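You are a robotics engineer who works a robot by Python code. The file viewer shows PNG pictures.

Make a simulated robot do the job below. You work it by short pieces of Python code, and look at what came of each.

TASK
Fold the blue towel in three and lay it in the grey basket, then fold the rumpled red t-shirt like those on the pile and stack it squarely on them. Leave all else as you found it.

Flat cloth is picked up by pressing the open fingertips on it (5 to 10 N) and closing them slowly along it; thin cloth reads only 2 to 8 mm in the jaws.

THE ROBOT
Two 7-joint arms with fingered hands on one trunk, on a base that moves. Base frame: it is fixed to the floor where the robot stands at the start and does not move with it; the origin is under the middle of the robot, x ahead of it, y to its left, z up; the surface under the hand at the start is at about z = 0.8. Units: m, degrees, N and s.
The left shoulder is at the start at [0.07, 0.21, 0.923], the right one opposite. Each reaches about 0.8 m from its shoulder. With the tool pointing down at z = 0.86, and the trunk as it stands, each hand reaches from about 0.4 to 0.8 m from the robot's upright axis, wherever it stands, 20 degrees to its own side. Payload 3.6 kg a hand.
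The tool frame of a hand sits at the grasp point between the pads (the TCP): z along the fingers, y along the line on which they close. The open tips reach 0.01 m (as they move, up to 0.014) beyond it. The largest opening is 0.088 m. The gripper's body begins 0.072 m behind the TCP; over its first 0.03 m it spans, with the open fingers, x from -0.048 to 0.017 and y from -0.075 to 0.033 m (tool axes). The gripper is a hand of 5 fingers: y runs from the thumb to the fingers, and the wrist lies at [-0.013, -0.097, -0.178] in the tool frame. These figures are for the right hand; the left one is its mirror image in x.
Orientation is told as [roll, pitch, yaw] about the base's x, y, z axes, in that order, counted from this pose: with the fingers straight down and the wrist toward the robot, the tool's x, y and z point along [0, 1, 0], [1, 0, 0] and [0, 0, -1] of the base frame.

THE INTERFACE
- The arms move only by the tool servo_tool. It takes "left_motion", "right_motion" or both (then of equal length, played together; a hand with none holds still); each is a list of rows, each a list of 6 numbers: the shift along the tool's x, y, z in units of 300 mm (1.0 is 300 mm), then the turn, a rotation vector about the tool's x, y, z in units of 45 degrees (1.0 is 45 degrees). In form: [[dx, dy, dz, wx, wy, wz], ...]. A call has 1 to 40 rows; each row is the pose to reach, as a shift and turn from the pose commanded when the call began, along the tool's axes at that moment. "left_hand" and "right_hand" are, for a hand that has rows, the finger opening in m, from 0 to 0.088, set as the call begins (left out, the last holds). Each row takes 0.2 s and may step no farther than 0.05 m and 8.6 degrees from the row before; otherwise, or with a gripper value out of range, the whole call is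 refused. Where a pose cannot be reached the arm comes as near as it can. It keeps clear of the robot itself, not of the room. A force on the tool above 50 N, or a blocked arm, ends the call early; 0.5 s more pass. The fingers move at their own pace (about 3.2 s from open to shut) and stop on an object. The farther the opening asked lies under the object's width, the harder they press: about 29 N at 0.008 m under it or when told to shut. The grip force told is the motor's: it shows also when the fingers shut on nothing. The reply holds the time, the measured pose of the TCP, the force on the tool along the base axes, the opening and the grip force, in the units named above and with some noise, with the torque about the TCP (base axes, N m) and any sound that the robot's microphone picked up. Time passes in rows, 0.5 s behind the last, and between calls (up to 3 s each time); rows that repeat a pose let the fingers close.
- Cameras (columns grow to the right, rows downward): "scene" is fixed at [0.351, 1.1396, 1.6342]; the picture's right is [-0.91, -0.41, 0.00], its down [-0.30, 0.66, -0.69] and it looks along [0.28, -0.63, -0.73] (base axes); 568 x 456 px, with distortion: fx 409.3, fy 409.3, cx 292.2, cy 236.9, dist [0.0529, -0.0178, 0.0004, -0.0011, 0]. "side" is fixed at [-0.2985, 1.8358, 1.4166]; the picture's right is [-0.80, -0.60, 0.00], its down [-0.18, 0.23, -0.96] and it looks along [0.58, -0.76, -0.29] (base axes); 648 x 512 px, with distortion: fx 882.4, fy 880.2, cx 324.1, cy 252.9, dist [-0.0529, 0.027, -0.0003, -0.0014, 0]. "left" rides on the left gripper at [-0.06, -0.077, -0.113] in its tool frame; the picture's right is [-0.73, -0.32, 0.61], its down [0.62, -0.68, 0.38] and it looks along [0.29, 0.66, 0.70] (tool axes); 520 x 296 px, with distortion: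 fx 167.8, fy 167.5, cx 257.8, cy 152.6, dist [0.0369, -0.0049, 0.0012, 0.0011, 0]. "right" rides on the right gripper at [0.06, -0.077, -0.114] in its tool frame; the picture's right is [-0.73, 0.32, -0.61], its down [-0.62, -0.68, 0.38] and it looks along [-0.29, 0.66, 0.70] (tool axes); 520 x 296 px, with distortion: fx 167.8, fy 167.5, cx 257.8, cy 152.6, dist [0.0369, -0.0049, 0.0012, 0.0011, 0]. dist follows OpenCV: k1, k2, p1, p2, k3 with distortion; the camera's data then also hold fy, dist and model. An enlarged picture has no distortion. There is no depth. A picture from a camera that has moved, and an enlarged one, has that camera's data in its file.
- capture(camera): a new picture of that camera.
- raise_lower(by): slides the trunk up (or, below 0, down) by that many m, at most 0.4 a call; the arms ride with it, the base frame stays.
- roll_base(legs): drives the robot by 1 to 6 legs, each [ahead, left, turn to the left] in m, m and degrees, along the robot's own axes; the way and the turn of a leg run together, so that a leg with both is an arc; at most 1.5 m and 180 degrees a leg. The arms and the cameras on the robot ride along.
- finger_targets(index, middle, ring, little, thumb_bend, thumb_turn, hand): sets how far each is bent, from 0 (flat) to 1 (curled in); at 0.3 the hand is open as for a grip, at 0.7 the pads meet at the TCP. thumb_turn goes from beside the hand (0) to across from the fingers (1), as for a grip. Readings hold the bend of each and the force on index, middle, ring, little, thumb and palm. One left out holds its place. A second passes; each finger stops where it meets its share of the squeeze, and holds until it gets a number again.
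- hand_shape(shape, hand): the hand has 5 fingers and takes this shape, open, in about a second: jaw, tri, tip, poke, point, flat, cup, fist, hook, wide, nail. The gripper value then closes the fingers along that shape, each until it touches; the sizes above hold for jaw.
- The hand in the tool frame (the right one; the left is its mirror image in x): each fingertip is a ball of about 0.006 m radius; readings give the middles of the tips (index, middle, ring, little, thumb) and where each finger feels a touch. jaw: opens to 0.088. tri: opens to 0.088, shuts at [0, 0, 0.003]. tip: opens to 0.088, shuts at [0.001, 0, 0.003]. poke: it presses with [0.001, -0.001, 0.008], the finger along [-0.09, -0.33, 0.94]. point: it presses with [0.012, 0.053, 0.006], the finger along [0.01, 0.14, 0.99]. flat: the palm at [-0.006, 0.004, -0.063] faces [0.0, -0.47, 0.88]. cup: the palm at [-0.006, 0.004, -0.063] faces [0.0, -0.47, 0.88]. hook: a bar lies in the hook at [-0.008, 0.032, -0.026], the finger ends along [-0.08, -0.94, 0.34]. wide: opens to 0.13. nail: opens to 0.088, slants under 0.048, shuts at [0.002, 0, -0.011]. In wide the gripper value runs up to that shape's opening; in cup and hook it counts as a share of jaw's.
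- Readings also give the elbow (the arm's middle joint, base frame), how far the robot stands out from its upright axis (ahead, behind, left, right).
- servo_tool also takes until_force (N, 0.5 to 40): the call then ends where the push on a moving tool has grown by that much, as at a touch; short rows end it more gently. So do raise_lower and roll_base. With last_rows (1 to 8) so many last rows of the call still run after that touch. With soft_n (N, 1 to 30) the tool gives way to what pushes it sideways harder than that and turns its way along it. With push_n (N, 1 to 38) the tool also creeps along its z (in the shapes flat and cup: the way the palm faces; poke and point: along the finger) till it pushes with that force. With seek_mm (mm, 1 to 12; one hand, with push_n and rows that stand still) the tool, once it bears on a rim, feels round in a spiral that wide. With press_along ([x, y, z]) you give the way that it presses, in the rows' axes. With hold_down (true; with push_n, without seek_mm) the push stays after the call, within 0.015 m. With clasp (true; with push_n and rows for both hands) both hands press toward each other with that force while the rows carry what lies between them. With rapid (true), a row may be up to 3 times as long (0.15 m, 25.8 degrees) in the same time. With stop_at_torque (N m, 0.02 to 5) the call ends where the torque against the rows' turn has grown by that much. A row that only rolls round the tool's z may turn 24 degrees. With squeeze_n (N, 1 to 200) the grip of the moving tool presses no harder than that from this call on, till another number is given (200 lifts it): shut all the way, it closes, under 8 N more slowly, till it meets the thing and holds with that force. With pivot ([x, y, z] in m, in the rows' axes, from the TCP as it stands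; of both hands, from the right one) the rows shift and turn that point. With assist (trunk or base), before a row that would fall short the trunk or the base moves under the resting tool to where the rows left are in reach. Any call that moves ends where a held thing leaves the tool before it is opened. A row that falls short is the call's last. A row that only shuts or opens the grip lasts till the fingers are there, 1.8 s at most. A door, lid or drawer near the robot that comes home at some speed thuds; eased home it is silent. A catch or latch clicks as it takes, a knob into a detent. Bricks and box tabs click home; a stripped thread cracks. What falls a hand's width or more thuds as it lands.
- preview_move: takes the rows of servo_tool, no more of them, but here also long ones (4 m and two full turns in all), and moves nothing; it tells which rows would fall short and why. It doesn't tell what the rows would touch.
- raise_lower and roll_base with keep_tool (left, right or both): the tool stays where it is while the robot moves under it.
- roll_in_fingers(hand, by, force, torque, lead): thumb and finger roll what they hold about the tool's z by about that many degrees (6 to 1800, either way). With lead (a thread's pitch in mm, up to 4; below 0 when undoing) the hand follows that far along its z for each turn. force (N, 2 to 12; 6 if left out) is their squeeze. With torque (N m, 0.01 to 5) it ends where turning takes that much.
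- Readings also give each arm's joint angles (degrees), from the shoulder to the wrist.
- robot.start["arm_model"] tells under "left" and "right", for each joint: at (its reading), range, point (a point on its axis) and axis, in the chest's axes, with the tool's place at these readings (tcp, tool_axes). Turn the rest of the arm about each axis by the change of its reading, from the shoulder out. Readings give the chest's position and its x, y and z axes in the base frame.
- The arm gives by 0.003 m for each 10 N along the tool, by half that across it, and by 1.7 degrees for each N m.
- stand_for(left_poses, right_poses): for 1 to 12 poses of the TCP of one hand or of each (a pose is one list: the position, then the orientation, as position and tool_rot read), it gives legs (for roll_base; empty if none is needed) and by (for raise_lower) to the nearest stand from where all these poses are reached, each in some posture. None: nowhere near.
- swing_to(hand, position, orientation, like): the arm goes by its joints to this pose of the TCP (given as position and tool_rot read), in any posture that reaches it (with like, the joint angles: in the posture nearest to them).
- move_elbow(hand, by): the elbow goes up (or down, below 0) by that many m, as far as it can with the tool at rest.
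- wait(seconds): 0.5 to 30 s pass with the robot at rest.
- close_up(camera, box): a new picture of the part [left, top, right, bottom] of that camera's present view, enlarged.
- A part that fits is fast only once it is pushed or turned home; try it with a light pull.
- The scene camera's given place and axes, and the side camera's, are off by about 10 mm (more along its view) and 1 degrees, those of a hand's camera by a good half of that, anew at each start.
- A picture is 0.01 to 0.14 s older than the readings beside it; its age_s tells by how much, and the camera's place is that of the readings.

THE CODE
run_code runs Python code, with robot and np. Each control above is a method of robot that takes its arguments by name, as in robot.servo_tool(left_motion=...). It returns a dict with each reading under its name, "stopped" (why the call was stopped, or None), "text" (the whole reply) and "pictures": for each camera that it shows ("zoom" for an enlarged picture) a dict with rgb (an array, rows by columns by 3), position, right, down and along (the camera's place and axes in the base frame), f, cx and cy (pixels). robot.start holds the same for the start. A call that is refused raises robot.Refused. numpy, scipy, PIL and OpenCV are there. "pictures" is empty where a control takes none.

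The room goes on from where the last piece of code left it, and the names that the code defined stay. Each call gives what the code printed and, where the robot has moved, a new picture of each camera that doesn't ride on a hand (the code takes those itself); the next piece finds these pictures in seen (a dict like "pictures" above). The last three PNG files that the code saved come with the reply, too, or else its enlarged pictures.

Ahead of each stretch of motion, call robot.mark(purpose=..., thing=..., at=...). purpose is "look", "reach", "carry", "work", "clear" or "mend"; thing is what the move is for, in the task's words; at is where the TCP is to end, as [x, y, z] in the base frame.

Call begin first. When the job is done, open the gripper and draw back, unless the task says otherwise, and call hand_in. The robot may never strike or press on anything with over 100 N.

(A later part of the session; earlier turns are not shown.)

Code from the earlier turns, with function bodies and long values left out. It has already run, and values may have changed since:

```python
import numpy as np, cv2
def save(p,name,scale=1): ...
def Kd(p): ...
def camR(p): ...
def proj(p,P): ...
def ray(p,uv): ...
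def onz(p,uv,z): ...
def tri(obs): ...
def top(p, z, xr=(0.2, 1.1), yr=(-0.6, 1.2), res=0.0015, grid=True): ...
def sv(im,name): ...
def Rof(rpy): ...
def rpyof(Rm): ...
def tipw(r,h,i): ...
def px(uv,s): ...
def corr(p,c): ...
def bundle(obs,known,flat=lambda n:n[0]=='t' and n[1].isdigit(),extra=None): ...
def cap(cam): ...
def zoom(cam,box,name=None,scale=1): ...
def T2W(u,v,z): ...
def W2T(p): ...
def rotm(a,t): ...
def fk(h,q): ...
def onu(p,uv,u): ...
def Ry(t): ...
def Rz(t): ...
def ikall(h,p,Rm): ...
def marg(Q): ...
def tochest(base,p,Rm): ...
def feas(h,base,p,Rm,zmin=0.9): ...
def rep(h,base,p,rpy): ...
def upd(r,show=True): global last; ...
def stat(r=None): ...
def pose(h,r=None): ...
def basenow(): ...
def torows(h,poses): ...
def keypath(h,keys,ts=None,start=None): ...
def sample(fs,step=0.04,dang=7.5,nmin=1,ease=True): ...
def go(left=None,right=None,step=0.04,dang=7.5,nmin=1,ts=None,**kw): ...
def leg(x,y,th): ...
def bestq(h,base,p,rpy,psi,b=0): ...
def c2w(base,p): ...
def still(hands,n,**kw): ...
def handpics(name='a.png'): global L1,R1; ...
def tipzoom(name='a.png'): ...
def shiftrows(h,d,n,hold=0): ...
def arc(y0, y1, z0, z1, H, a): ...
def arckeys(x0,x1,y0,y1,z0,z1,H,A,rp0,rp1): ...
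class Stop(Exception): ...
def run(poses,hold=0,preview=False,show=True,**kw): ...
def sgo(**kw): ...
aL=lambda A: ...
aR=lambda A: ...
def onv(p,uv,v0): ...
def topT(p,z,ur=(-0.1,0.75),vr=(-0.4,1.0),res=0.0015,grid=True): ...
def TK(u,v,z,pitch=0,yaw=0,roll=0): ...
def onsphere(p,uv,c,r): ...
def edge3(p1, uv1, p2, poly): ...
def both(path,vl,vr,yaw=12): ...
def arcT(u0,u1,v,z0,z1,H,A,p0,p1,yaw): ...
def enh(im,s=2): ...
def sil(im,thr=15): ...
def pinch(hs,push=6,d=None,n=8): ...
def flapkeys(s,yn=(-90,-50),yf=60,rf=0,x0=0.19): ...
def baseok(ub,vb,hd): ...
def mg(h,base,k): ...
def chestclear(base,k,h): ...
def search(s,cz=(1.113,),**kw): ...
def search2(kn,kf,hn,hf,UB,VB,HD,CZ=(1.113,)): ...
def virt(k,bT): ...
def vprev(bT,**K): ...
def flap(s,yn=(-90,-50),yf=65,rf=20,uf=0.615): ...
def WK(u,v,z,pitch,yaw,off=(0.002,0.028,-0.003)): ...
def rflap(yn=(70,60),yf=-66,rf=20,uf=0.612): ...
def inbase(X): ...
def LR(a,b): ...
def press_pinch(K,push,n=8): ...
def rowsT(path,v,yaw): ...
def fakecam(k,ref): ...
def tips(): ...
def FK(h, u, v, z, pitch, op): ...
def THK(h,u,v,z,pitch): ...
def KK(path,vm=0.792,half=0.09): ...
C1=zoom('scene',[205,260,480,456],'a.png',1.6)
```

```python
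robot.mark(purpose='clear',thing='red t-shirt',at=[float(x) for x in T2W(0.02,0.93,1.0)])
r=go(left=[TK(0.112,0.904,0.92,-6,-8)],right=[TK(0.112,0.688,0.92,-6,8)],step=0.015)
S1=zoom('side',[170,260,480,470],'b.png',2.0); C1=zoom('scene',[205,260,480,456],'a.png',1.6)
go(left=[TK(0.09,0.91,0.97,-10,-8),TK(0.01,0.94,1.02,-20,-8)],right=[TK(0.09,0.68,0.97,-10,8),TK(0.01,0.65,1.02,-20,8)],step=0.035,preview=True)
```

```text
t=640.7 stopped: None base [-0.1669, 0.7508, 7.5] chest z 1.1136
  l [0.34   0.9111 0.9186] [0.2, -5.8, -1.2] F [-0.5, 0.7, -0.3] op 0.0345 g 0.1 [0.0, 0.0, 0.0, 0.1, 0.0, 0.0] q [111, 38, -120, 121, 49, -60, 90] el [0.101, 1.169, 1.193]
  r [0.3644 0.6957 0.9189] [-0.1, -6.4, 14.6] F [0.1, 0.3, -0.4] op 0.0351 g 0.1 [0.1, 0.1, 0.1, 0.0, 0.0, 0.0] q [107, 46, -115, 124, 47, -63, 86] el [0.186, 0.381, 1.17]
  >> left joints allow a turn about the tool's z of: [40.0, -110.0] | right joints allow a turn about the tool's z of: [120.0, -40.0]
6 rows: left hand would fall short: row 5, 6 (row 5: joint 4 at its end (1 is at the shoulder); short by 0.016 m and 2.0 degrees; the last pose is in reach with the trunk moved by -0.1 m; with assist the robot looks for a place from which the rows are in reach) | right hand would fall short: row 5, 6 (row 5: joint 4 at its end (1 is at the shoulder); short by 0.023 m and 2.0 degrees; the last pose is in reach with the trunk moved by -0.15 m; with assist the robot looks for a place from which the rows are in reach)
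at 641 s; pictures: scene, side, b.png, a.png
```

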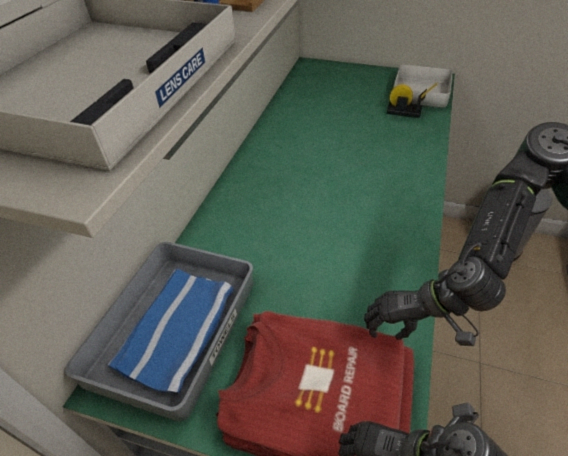

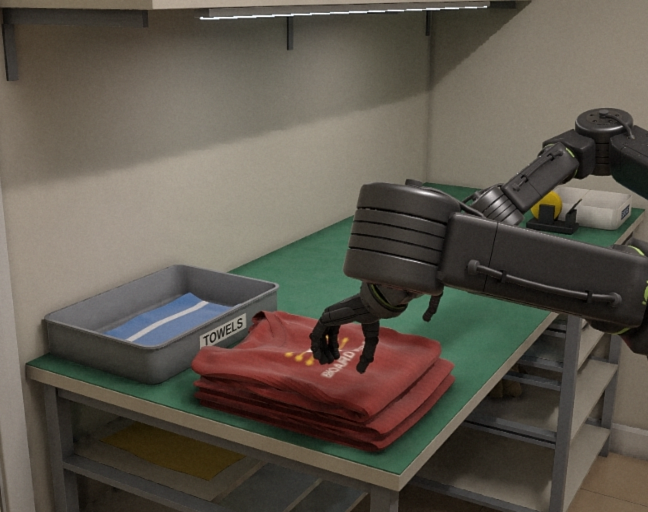

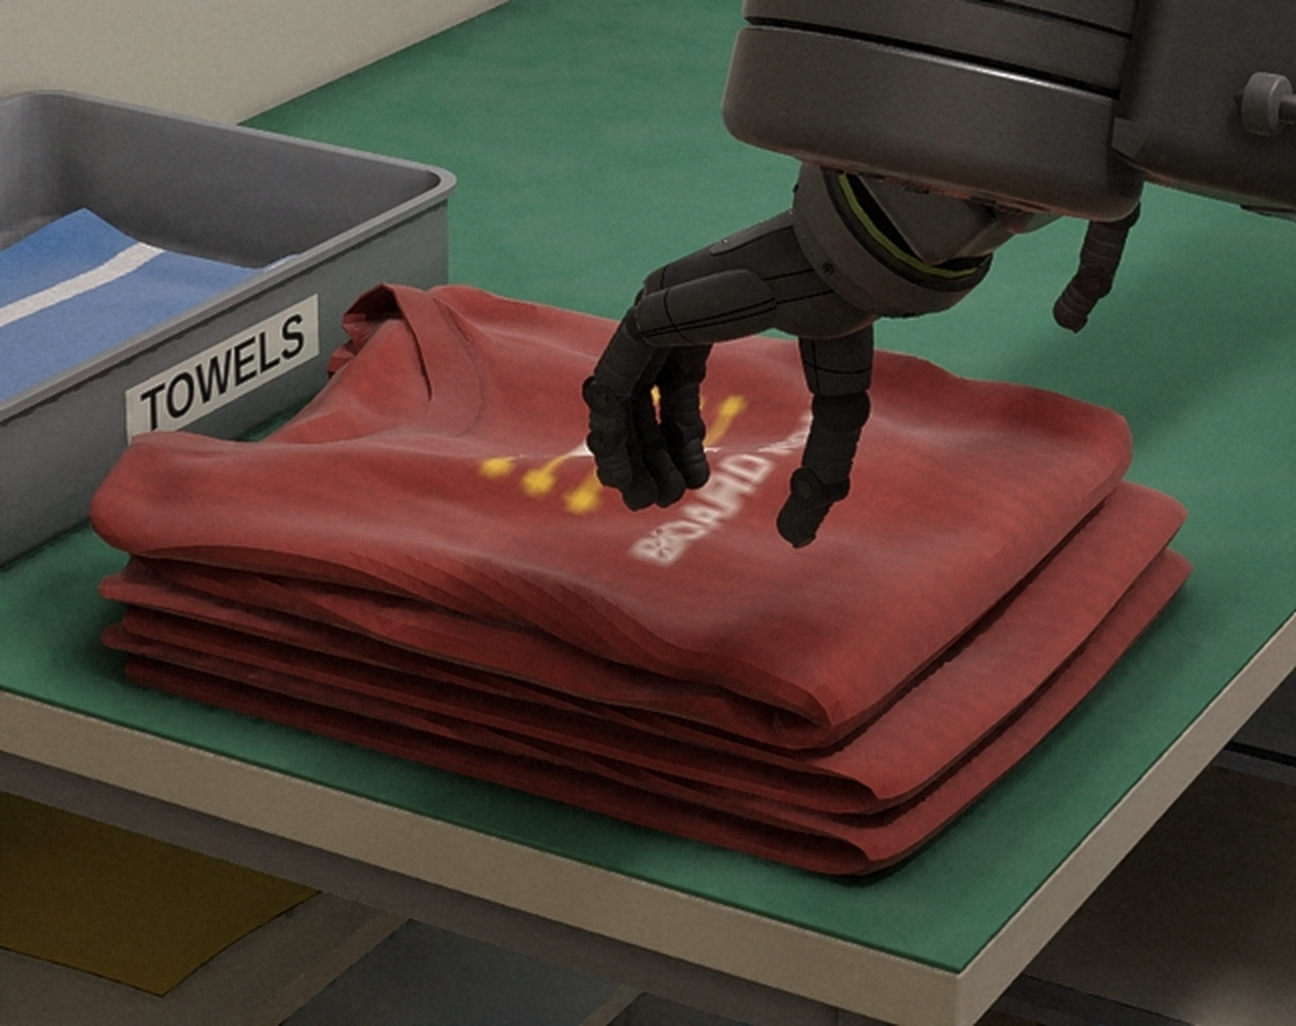

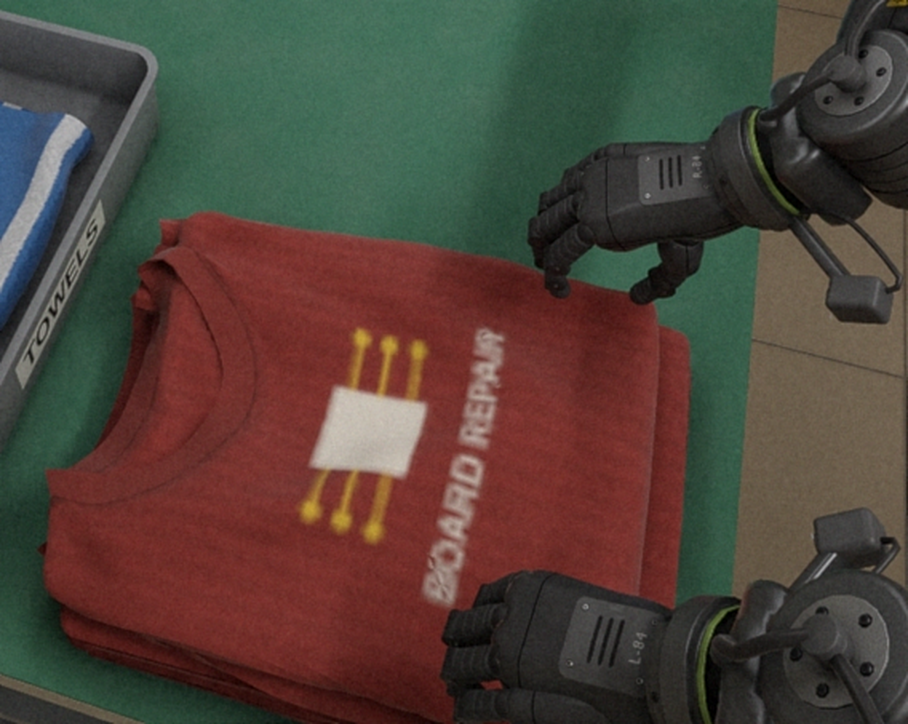

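```python
print(S1['rgb'].shape, C1['rgb'].shape)
Lp=robot.capture(camera='left')['pictures']['left']; Rp=robot.capture(camera='right')['pictures']['right']
save(Lp,'a.png',2.2); save(Rp,'c.png',2.2)
```

```text
(513, 648, 3) (453, 568, 3)
at 641 s; pictures: a.png, c.png
```

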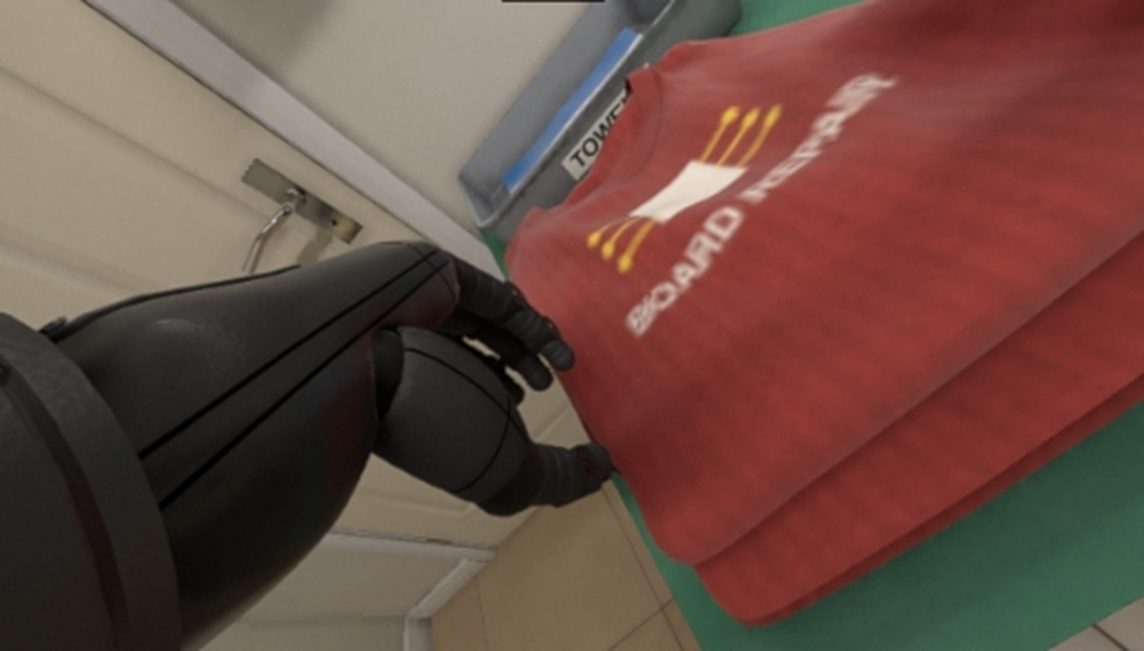

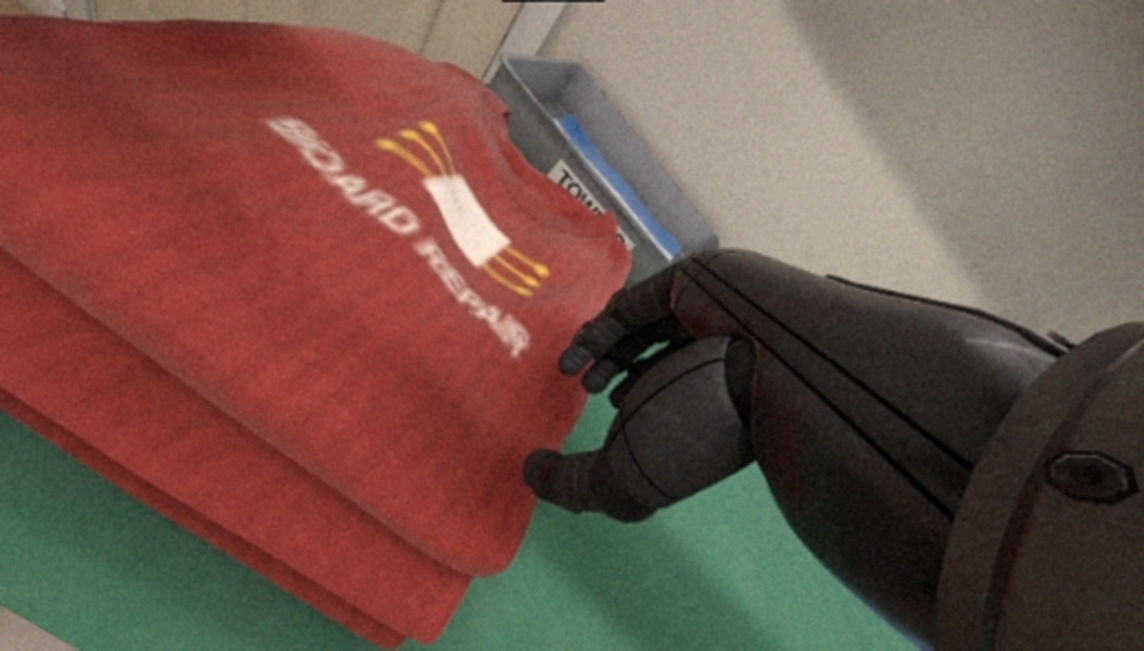

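```python
pts={'dotL_far':((494,467),(311,513)),'dotL_mid':((537,484),(342,522)),'dotL_near':((580,501),(374,533)),'dotR_near':((734,405),(419,348)),
     'collarL':((135,432),(49,470)),'collarR':((383,284),(160,250)),'shoulderR':((445,286),(195,214))}
for k,(s,c) in pts.items():
    X,e=tri([(S1,np.array(s)/2.0),(C1,np.array(c)/1.6)]); print(k,np.round(W2T(X),3),e)
print(np.round(onv(S1,np.array([[300,520],[450,545],[560,575],[200,500],[95,505]])/2.0,0.925),3))
```

```text
dotL_far [0.24  0.851 0.878] [array([ 0.4, -0. ]), array([-0.4,  0.1])]
dotL_mid [0.223 0.849 0.875] [array([0.3, 0. ]), array([-0.4,  0.1])]
dotL_near [0.205 0.849 0.872] [array([ 0.4, -0. ]), array([-0.4,  0.2])]
dotR_near [0.206 0.732 0.867] [array([-0.5,  0.1]), array([ 0.2, -0.1])]
collarL [0.393 0.864 0.864] [array([0.4, 0. ]), array([-0.4,  0.1])]
collarR [0.377 0.718 0.88 ] [array([-0.6,  0.1]), array([ 0.3, -0.1])]
shoulderR [0.369 0.681 0.869] [array([ 1.2, -0.1]), array([-1. ,  0.4])]
[[0.275 0.925 0.878]
 [0.212 0.925 0.883]
 [0.168 0.925 0.882]
 [0.318 0.925 0.876]
 [0.366 0.925 0.863]]
at 641 s; pictures: none, as the robot has not moved
```

```python
robot.mark(purpose='work',thing='red t-shirt (pat the sides flat on the pile)',at=[float(x) for x in T2W(0.25,0.893,0.862)])
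r=sgo(left=[TK(0.19,0.898,0.925,-4,-8),TK(0.25,0.893,0.912,-2,-8)],
      right=[TK(0.19,0.695,0.925,-4,8),TK(0.25,0.70,0.912,-2,8)],step=0.018,left_hand=0.088,right_hand=0.088)
tips()
S1=zoom('side',[170,260,480,470],'b.png',2.0); C1=zoom('scene',[205,260,480,456],'a.png',1.6)
```

```text
9 rows: every row is in reach
t=643.0 stopped: None base [-0.1669, 0.7508, 7.5] chest z 1.114
  l [0.4779 0.9152 0.9119] [-0.2, -1.8, -1.7] F [-1.1, 0.8, 0.3] op 0.0879 g 0.0 [0.0, 0.1, 0.0, 0.1, 0.1, 0.1] q [104, 24, -117, 81, 71, -47, 62] el [0.152, 1.105, 1.172]
  r [0.5011 0.7246 0.912 ] [0.3, -2.1, 14.8] F [-0.8, 0.4, 0.0] op 0.0873 g 0.0 [0.0, 0.0, 0.1, 0.0, 0.0, 0.1] q [102, 29, -114, 84, 68, -49, 61] el [0.226, 0.461, 1.162]
  >> left joints allow a turn about the tool's z of: [80.0, -80.0] | right joints allow a turn about the tool's z of: [80.0, -80.0]
left [0.2497 0.8922 0.9119] [0.0, 0.1, 0.0, 0.1, 0.1, 0.1]
[[0.2982, 0.8796, 0.9116], [0.3005, 0.8938, 0.9094], [0.3022, 0.9091, 0.9122], [0.3, 0.9201, 0.9284], [0.2002, 0.8997, 0.9093]]
right [0.2505 0.7002 0.912 ] [0.0, 0.0, 0.1, 0.0, 0.0, 0.1]
[[0.2974, 0.7115, 0.9114], [0.3015, 0.6982, 0.911], [0.3028, 0.6833, 0.9139], [0.2995, 0.6706, 0.9288], [0.2006, 0.6933, 0.9095]]
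at 643 s; pictures: scene, side, b.png, a.png
```

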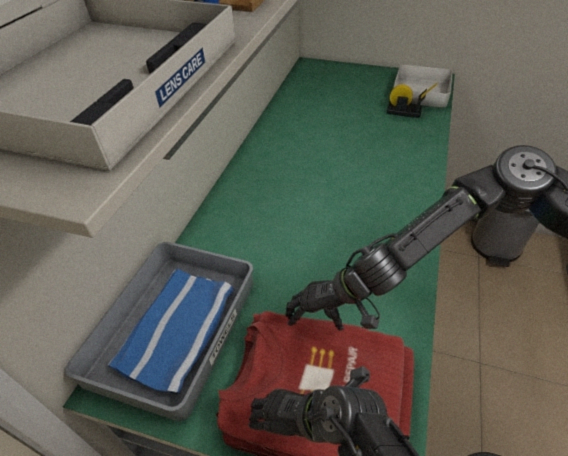

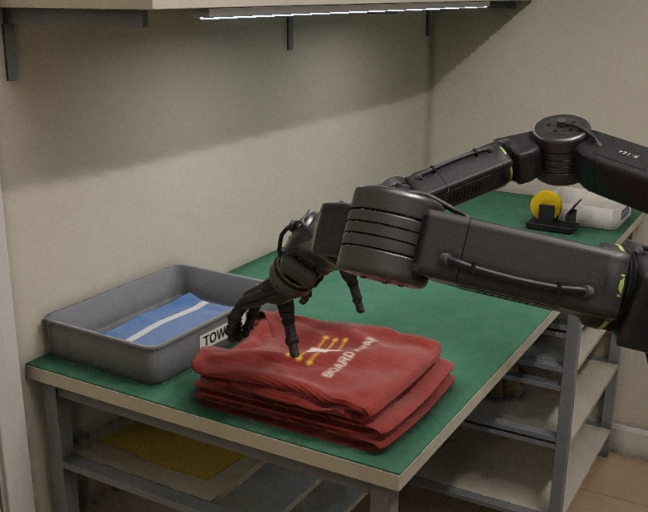

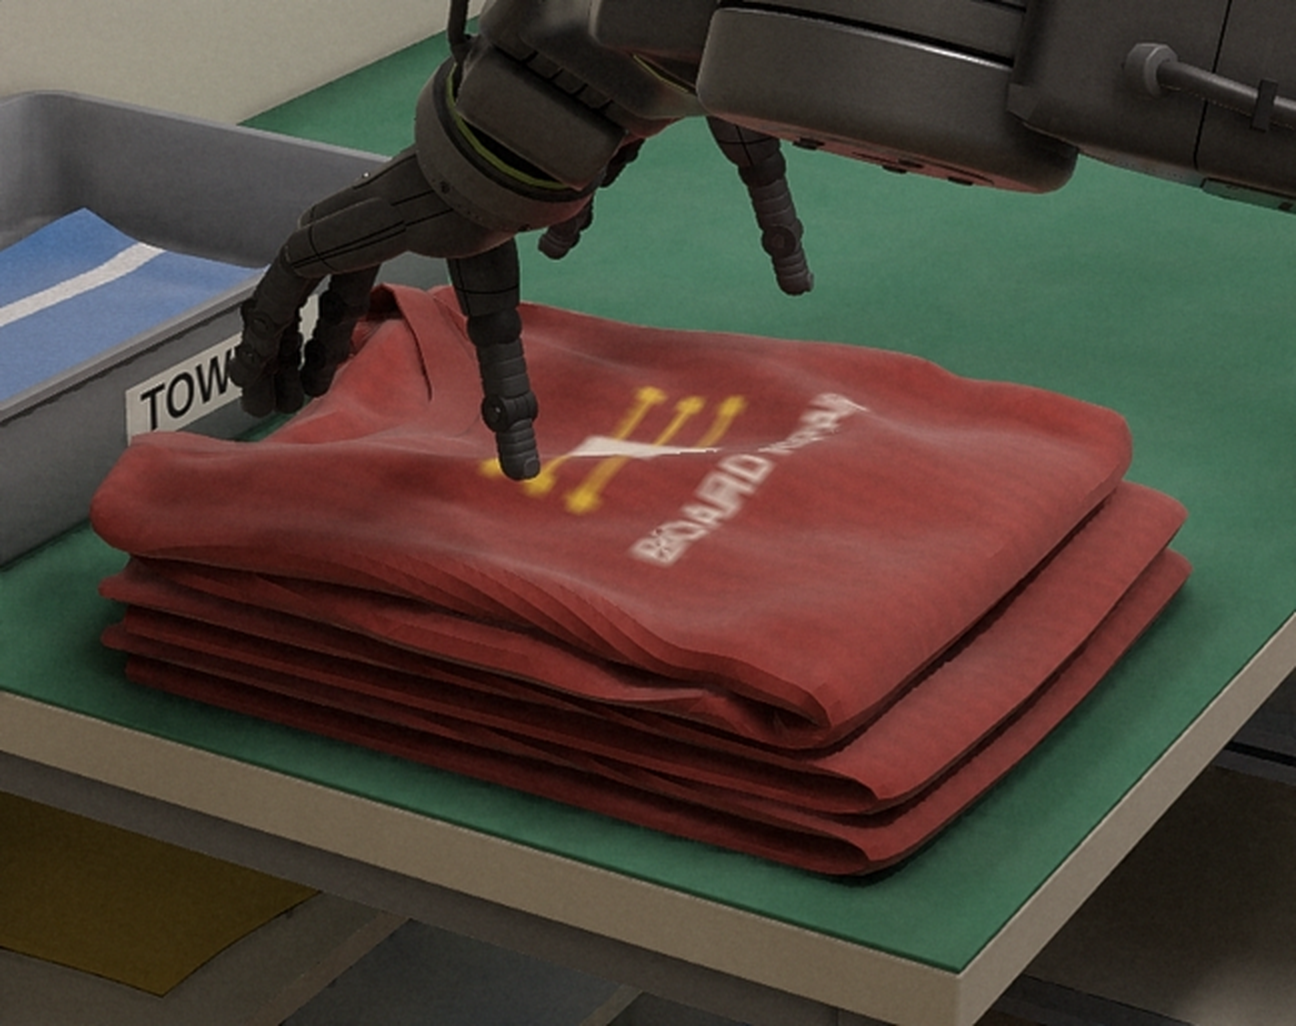

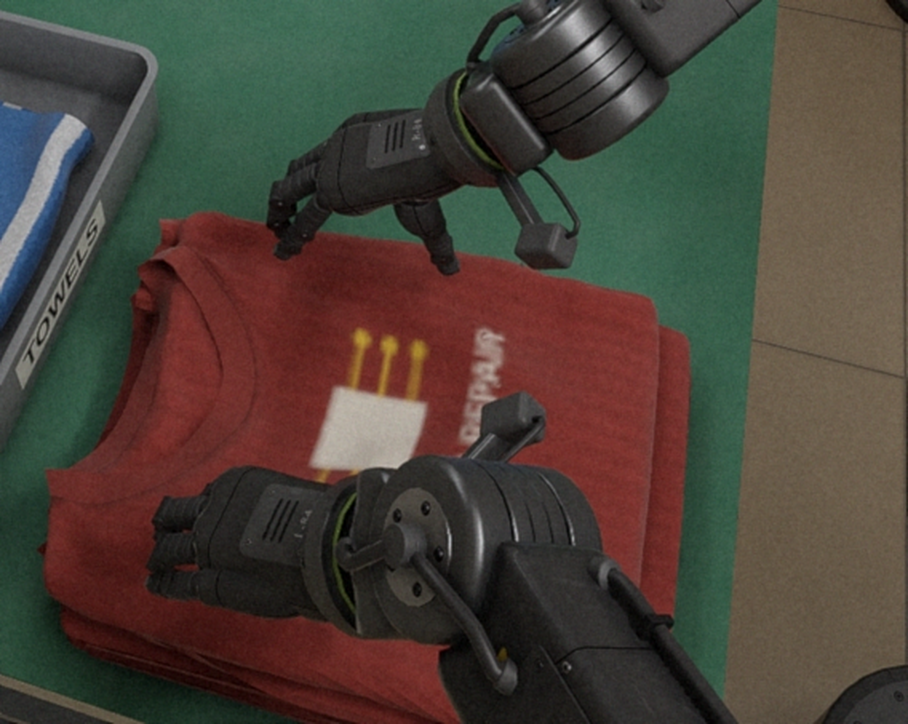

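```python
r=go(left=[TK(0.25,0.893,0.853,-2,-8)],right=[TK(0.25,0.70,0.853,-2,8)],step=0.008,until_force=5)
tips()
S1=zoom('side',[170,260,480,470],'b.png',2.0); C1=zoom('scene',[205,260,480,456],'a.png',1.6)
```

```text
t=646.3 stopped: stopped in row 9 (left hand): the force on the tool changed by as much as was asked; the commanded pose now lies on the row's line, as far along as the tool got base [-0.1669, 0.7508, 7.5] chest z 1.1129
  l [0.4781 0.9154 0.8597] [-0.1, -2.1, -1.2] F [-0.5, 0.2, 3.2] op 0.0837 g 0.0 [0.0, 0.0, 0.1, 0.0, 0.1, 0.0] q [99, 22, -119, 79, 65, -43, 67] el [0.159, 1.099, 1.144]
  r [0.5003 0.7249 0.8583] [0.3, -2.2, 14.8] F [0.0, -0.2, 3.1] op 0.0822 g 0.1 [0.1, 0.0, 0.1, 0.1, 0.0, 0.0] q [97, 28, -116, 82, 62, -44, 65] el [0.232, 0.469, 1.135]
  >> left joints allow a turn about the tool's z of: [20.0, -80.0] | right joints allow a turn about the tool's z of: [80.0, -20.0] | stopped in row 9 (left hand): the force on the tool changed by as much as was asked; the commanded pose now lies on the row's line, as far along as the tool got
left [0.2499 0.8923 0.8597] [0.0, 0.0, 0.1, 0.0, 0.1, 0.0]
[[0.2986, 0.8802, 0.8596], [0.3012, 0.8949, 0.8579], [0.3023, 0.9097, 0.8603], [0.2994, 0.9215, 0.8763], [0.2004, 0.8994, 0.8569]]
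right [0.2497 0.7005 0.8583] [0.1, 0.0, 0.1, 0.1, 0.0, 0.0]
[[0.2978, 0.713, 0.8573], [0.3008, 0.6986, 0.8574], [0.302, 0.6836, 0.8603], [0.2987, 0.671, 0.8752], [0.199, 0.6932, 0.8559]]
at 647 s; pictures: scene, side, b.png, a.png
```

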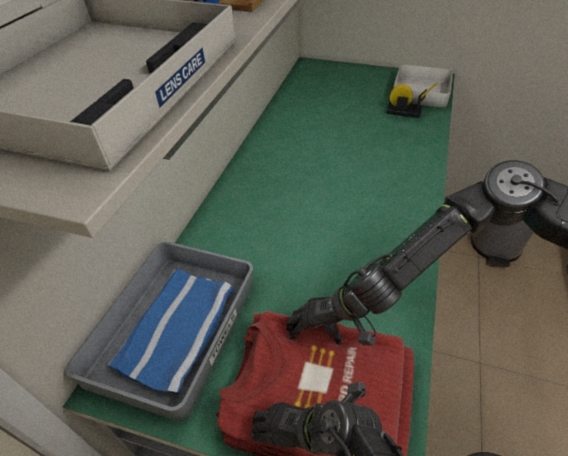

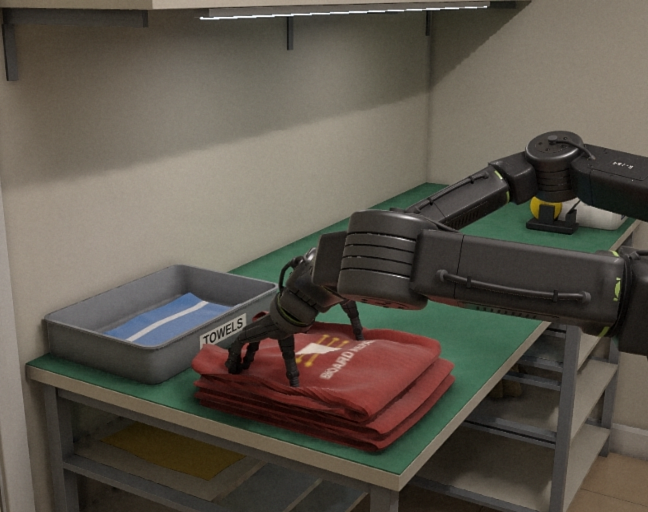

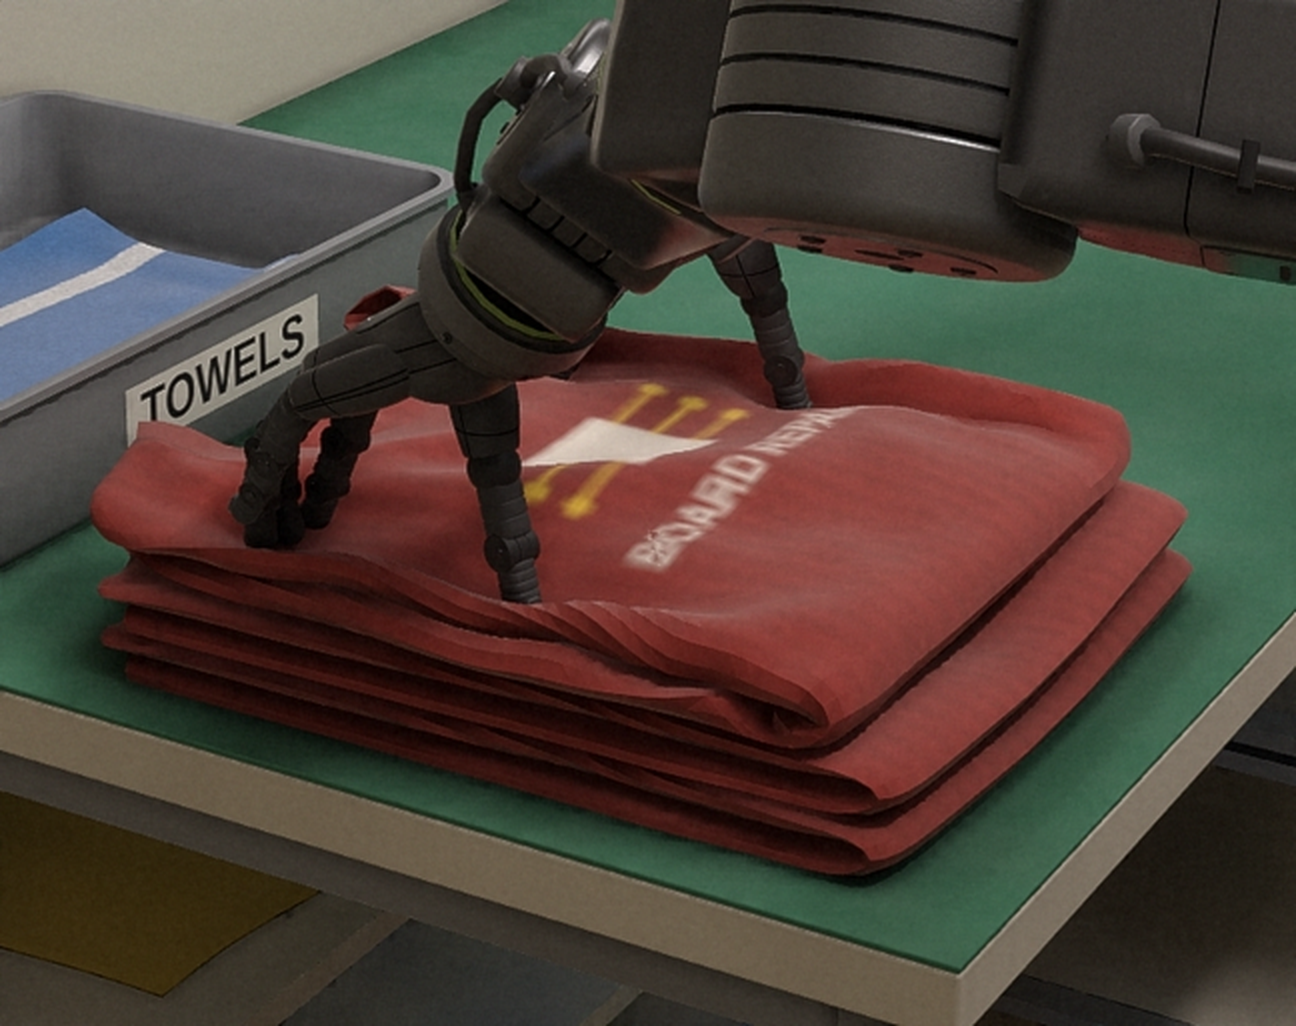

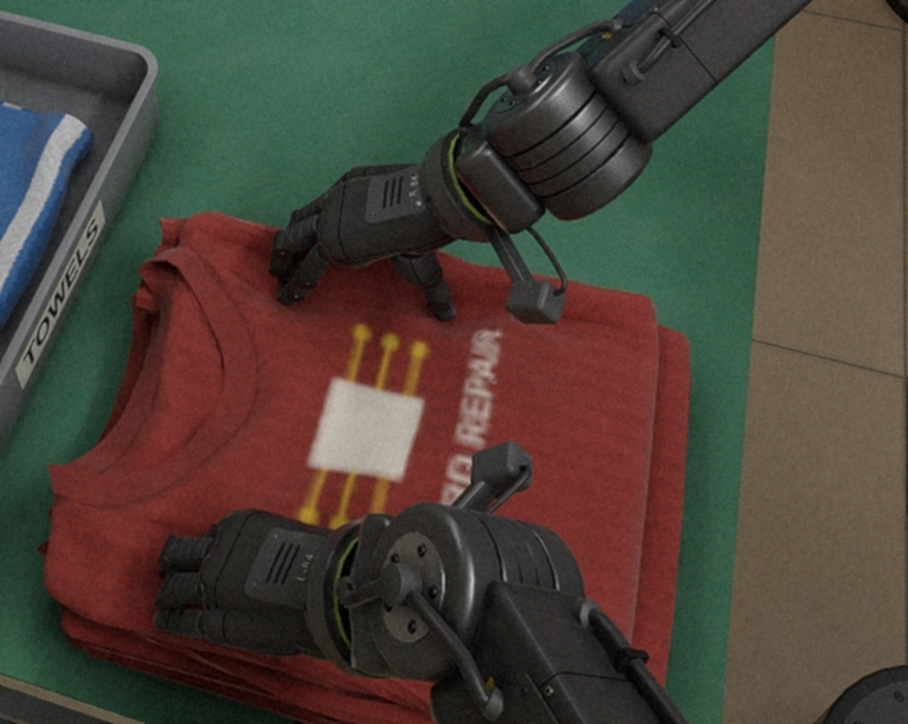

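```python
robot.mark(purpose='clear',thing='red t-shirt',at=[float(x) for x in T2W(0.07,0.92,0.99)])
r=go(left=[TK(0.25,0.893,0.925,-2,-8)],right=[TK(0.25,0.70,0.925,-2,8)],step=0.016)
S1=zoom('side',[170,260,480,470],'b.png',2.0); C1=zoom('scene',[205,260,480,456],'a.png',1.6)
go(left=[TK(0.20,0.90,0.975,-6,-8),TK(0.07,0.92,0.99,-12,-8)],right=[TK(0.20,0.69,0.975,-6,8),TK(0.07,0.67,0.99,-12,8)],step=0.035,preview=True)
```

```text
t=648.4 stopped: None base [-0.1669, 0.7508, 7.5] chest z 1.1136
  l [0.4786 0.9167 0.9234] [-0.2, -1.9, -1.2] F [-0.9, 0.5, 0.4] op 0.0873 g 0.0 [0.1, 0.0, 0.0, 0.0, 0.0, 0.0] q [106, 24, -117, 81, 73, -47, 61] el [0.15, 1.105, 1.179]
  r [0.5011 0.7242 0.923 ] [-0.2, -1.7, 14.3] F [-0.2, 0.1, 0.1] op 0.0852 g 0.1 [0.0, 0.0, 0.0, 0.0, 0.0, 0.0] q [104, 29, -114, 84, 70, -50, 60] el [0.226, 0.463, 1.17]
  >> left joints allow a turn about the tool's z of: [80.0, -80.0] | right joints allow a turn about the tool's z of: [80.0, -80.0]
7 rows: every row is in reach
at 648 s; pictures: scene, side, b.png, a.png
```

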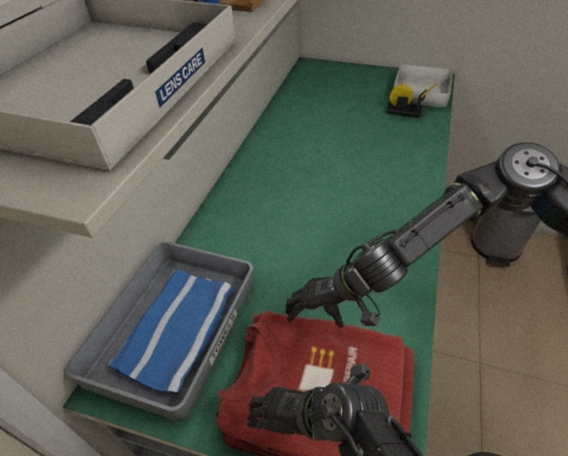

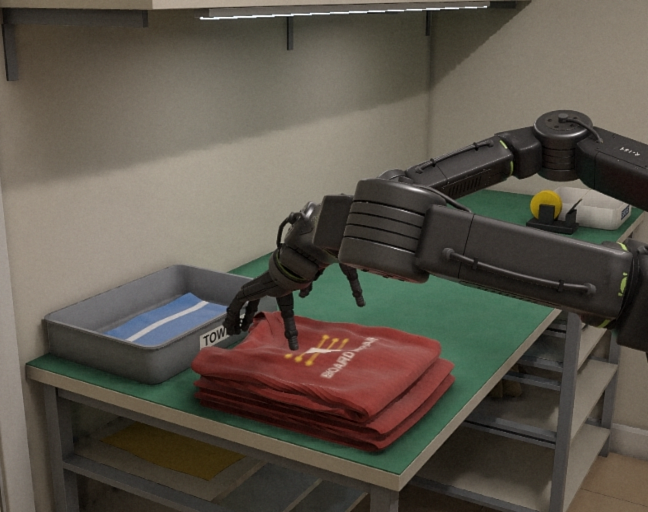

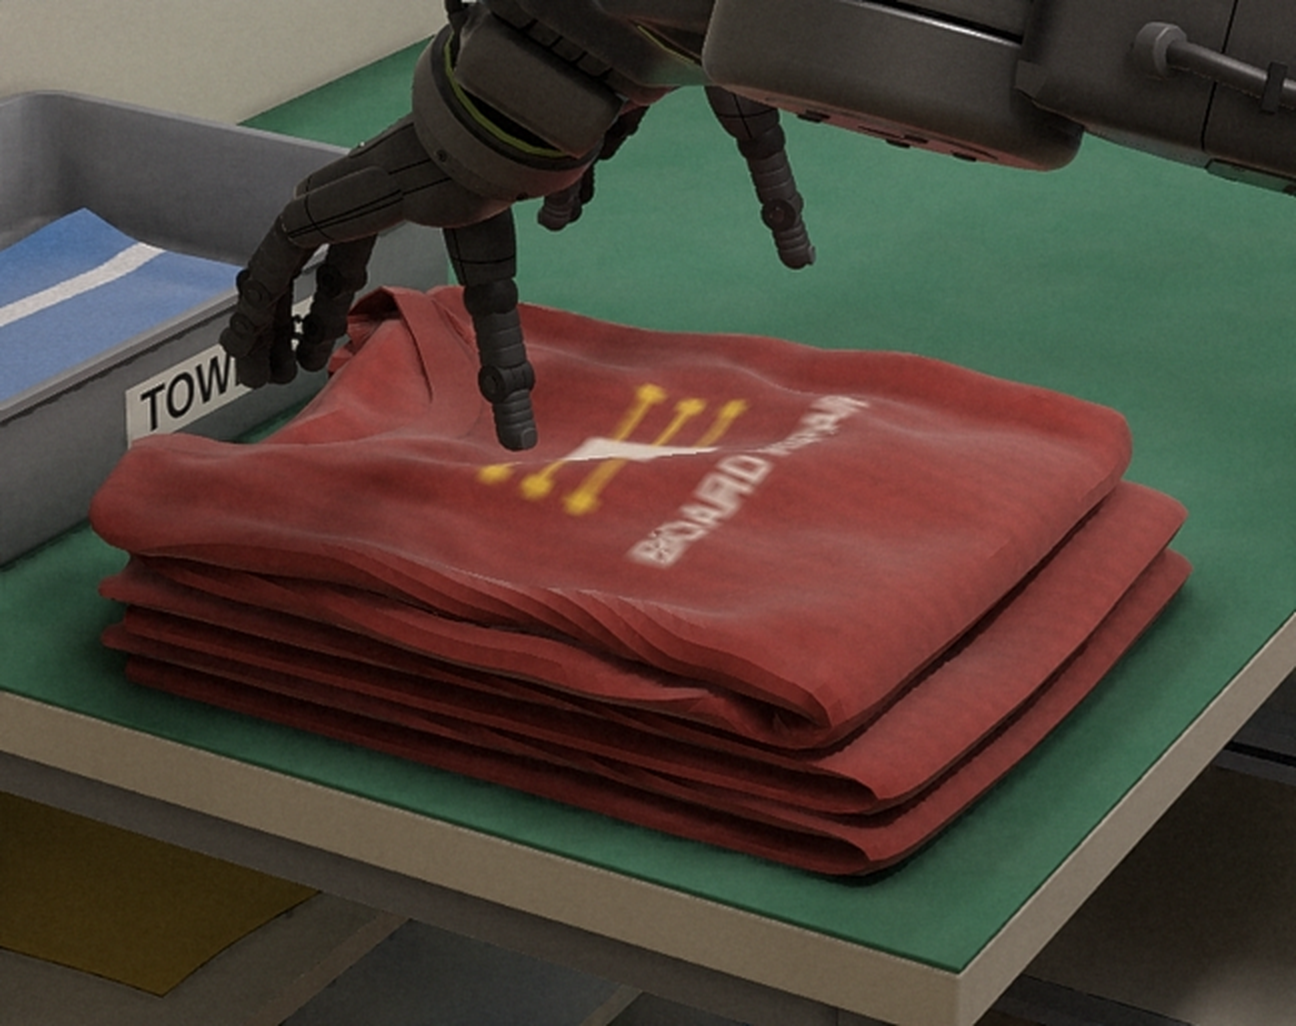

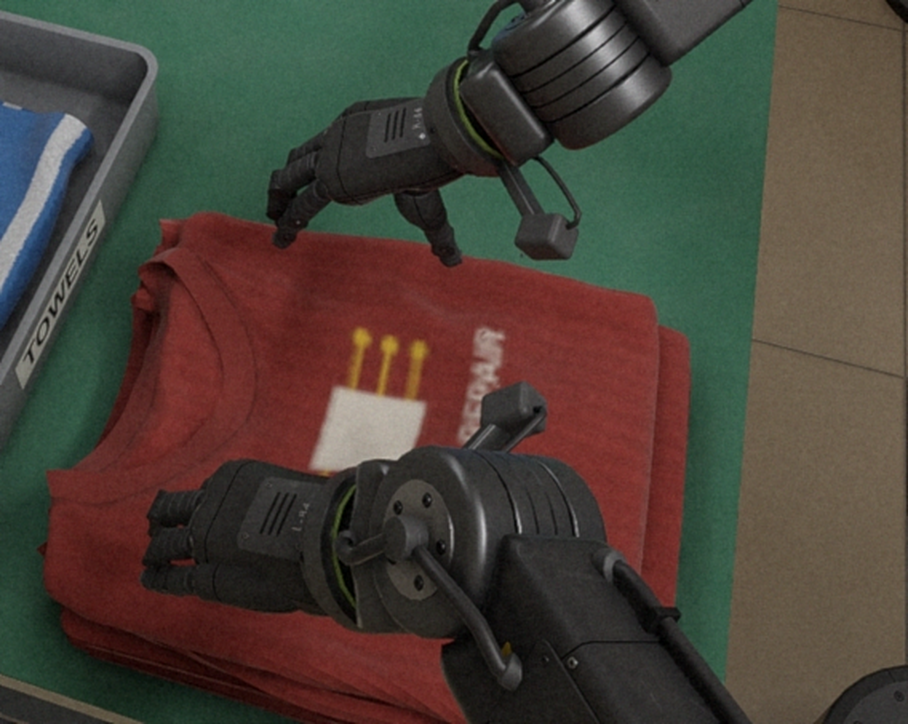

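```python
r=sgo(left=[TK(0.20,0.90,0.98,-6,-8),TK(0.06,0.93,1.01,-12,-8)],right=[TK(0.20,0.69,0.98,-6,8),TK(0.06,0.66,1.01,-12,8)],step=0.035)
S1=zoom('side',[20,230,480,480],'b.png',2.0); C1=zoom('scene',[50,220,450,456],'a.png',2.0)
sv(topT(C1,0.85,(-0.03,0.72),(0.55,1.02),0.0008),'c.png')
```

```text
8 rows: every row is in reach
t=650.8 stopped: None base [-0.1669, 0.7508, 7.5] chest z 1.1134
  l [0.2842 0.9305 1.0095] [0.3, -12.1, -1.4] F [-0.5, 0.6, 0.2] op 0.0873 g 0.1 [0.1, 0.1, 0.1, 0.0, 0.0, 0.0] q [126, 50, -117, 137, 55, -66, 89] el [0.038, 1.207, 1.23]
  r [0.3165 0.6622 1.0107] [-0.1, -12.0, 14.7] F [-0.3, 0.1, 0.1] op 0.0852 g 0.1 [0.1, 0.1, 0.1, 0.0, 0.1, 0.0] q [121, 57, -112, 138, 55, -69, 83] el [0.133, 0.332, 1.202]
  >> left joints allow a turn about the tool's z of: [160.0, -120.0] | right joints allow a turn about the tool's z of: [120.0, -160.0]
at 651 s; pictures: scene, side, b.png, a.png, c.png
```

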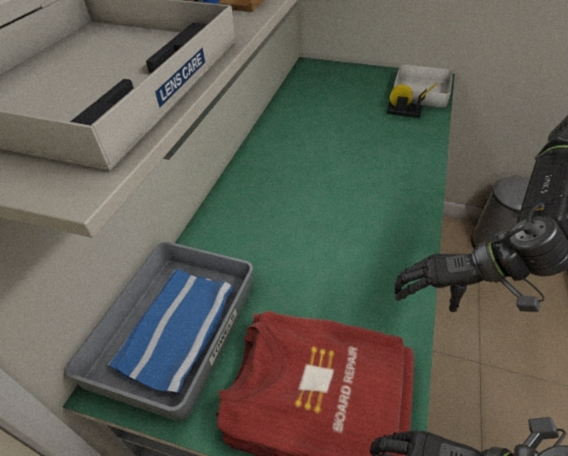

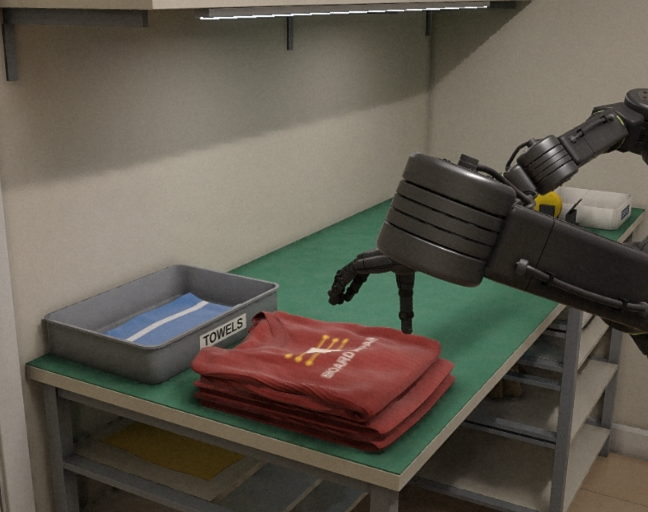

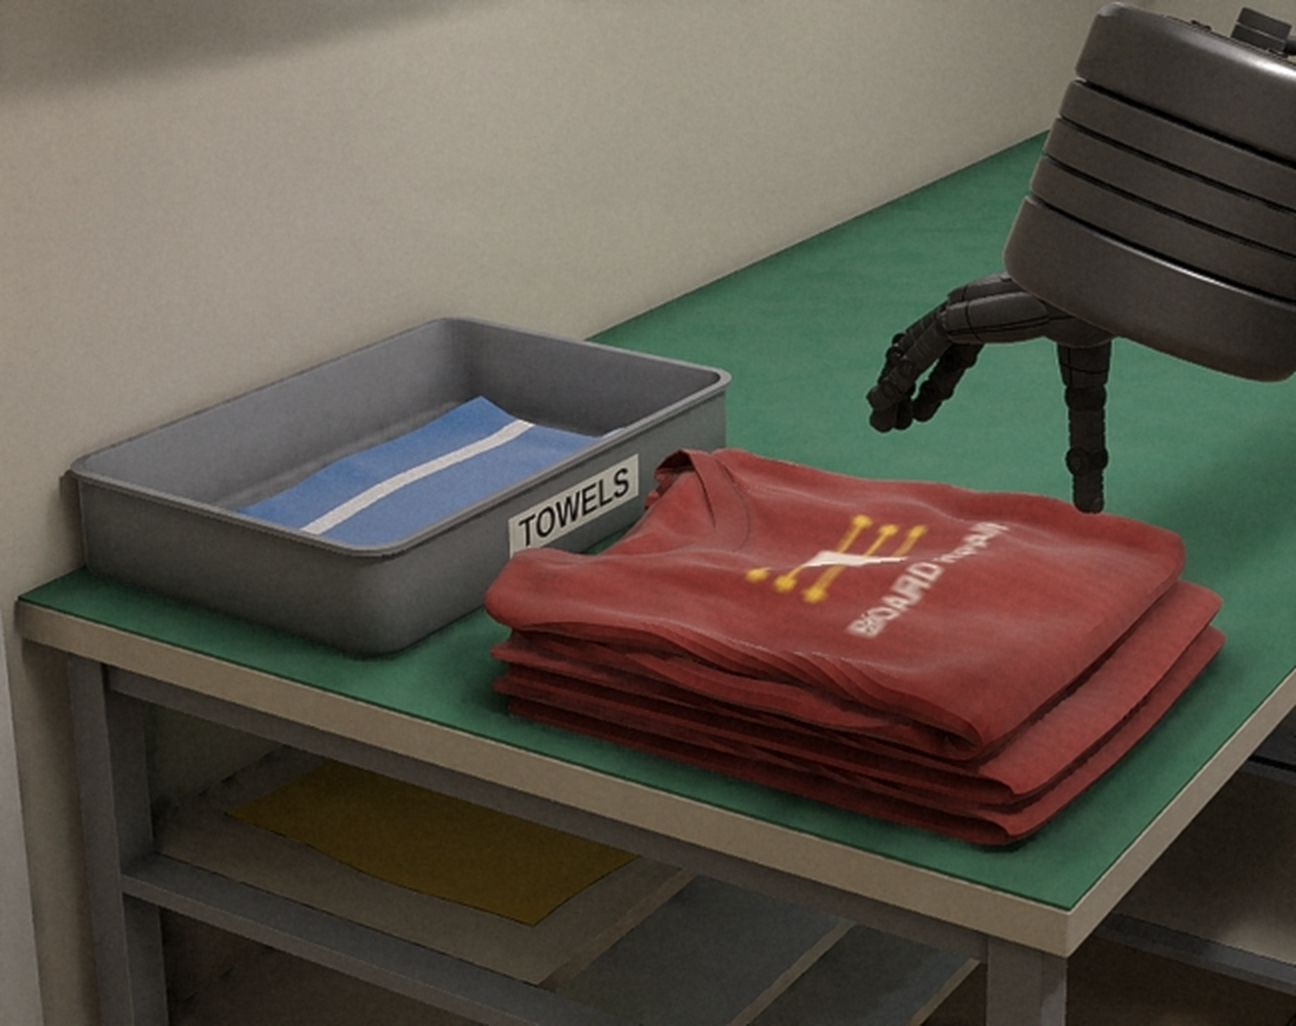

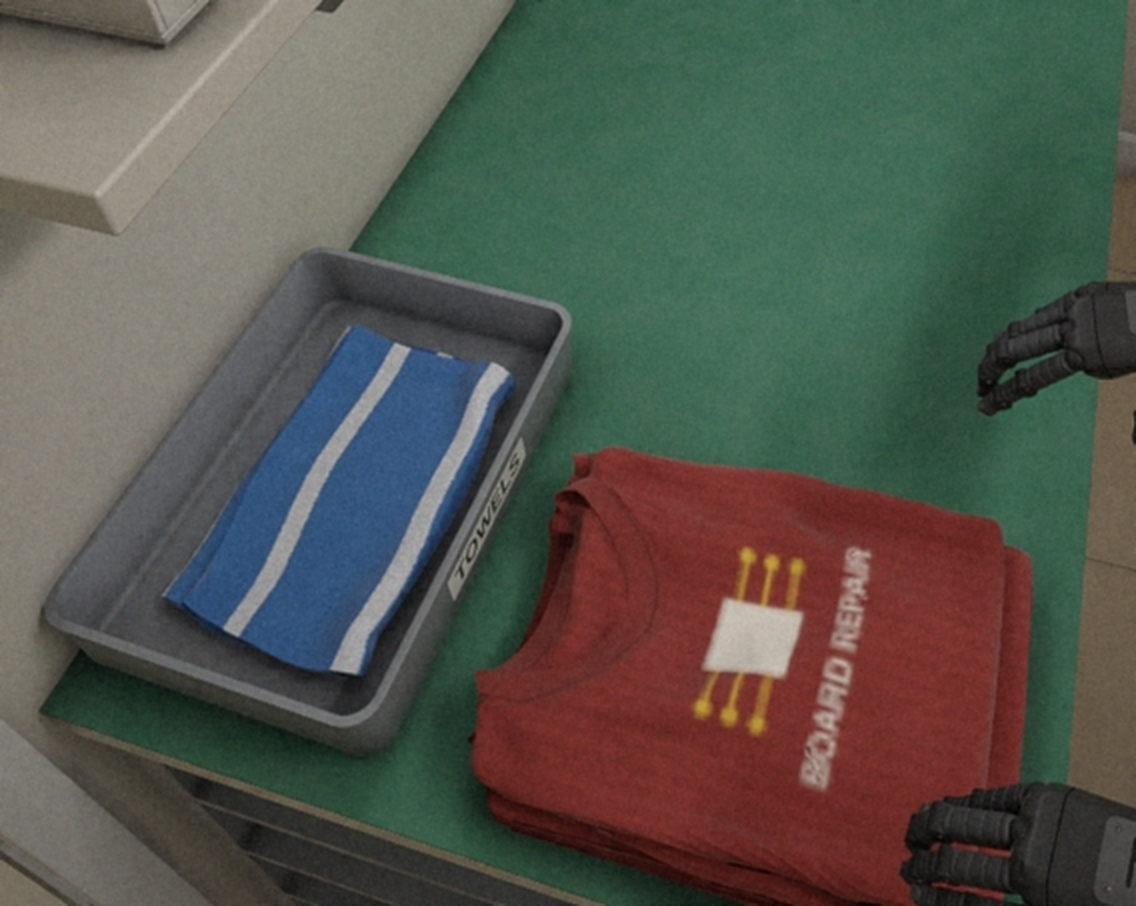

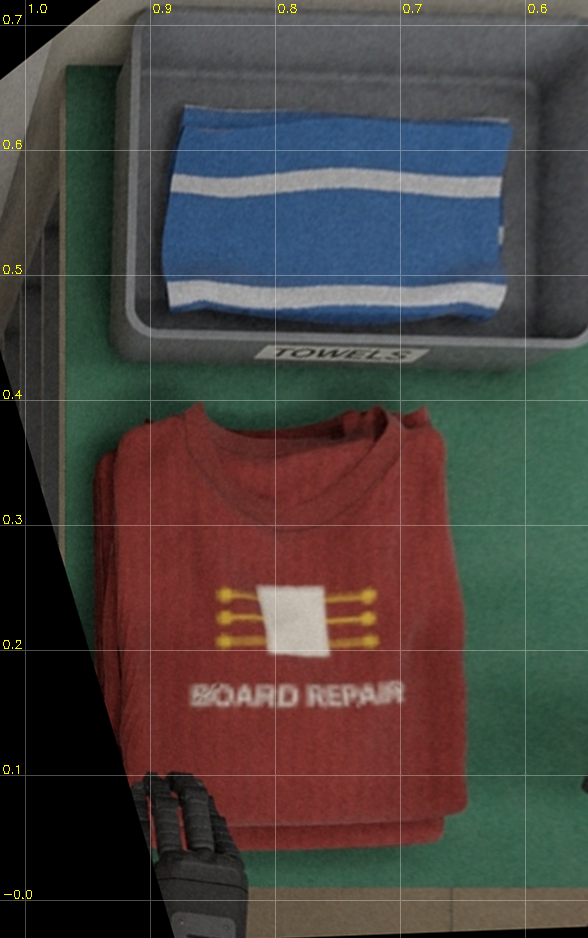

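```python
st=robot.start['pictures']
for cam,name in(('scene','a.png'),('side','b.png')):
    now=robot.capture(camera=cam)['pictures'][cam]['rgb']
    sv(cv2.resize(np.hstack([st[cam]['rgb'],now]),None,fx=1.3,fy=1.3,interpolation=cv2.INTER_CUBIC),name)
```

```text
at 651 s; pictures: a.png, b.png
```

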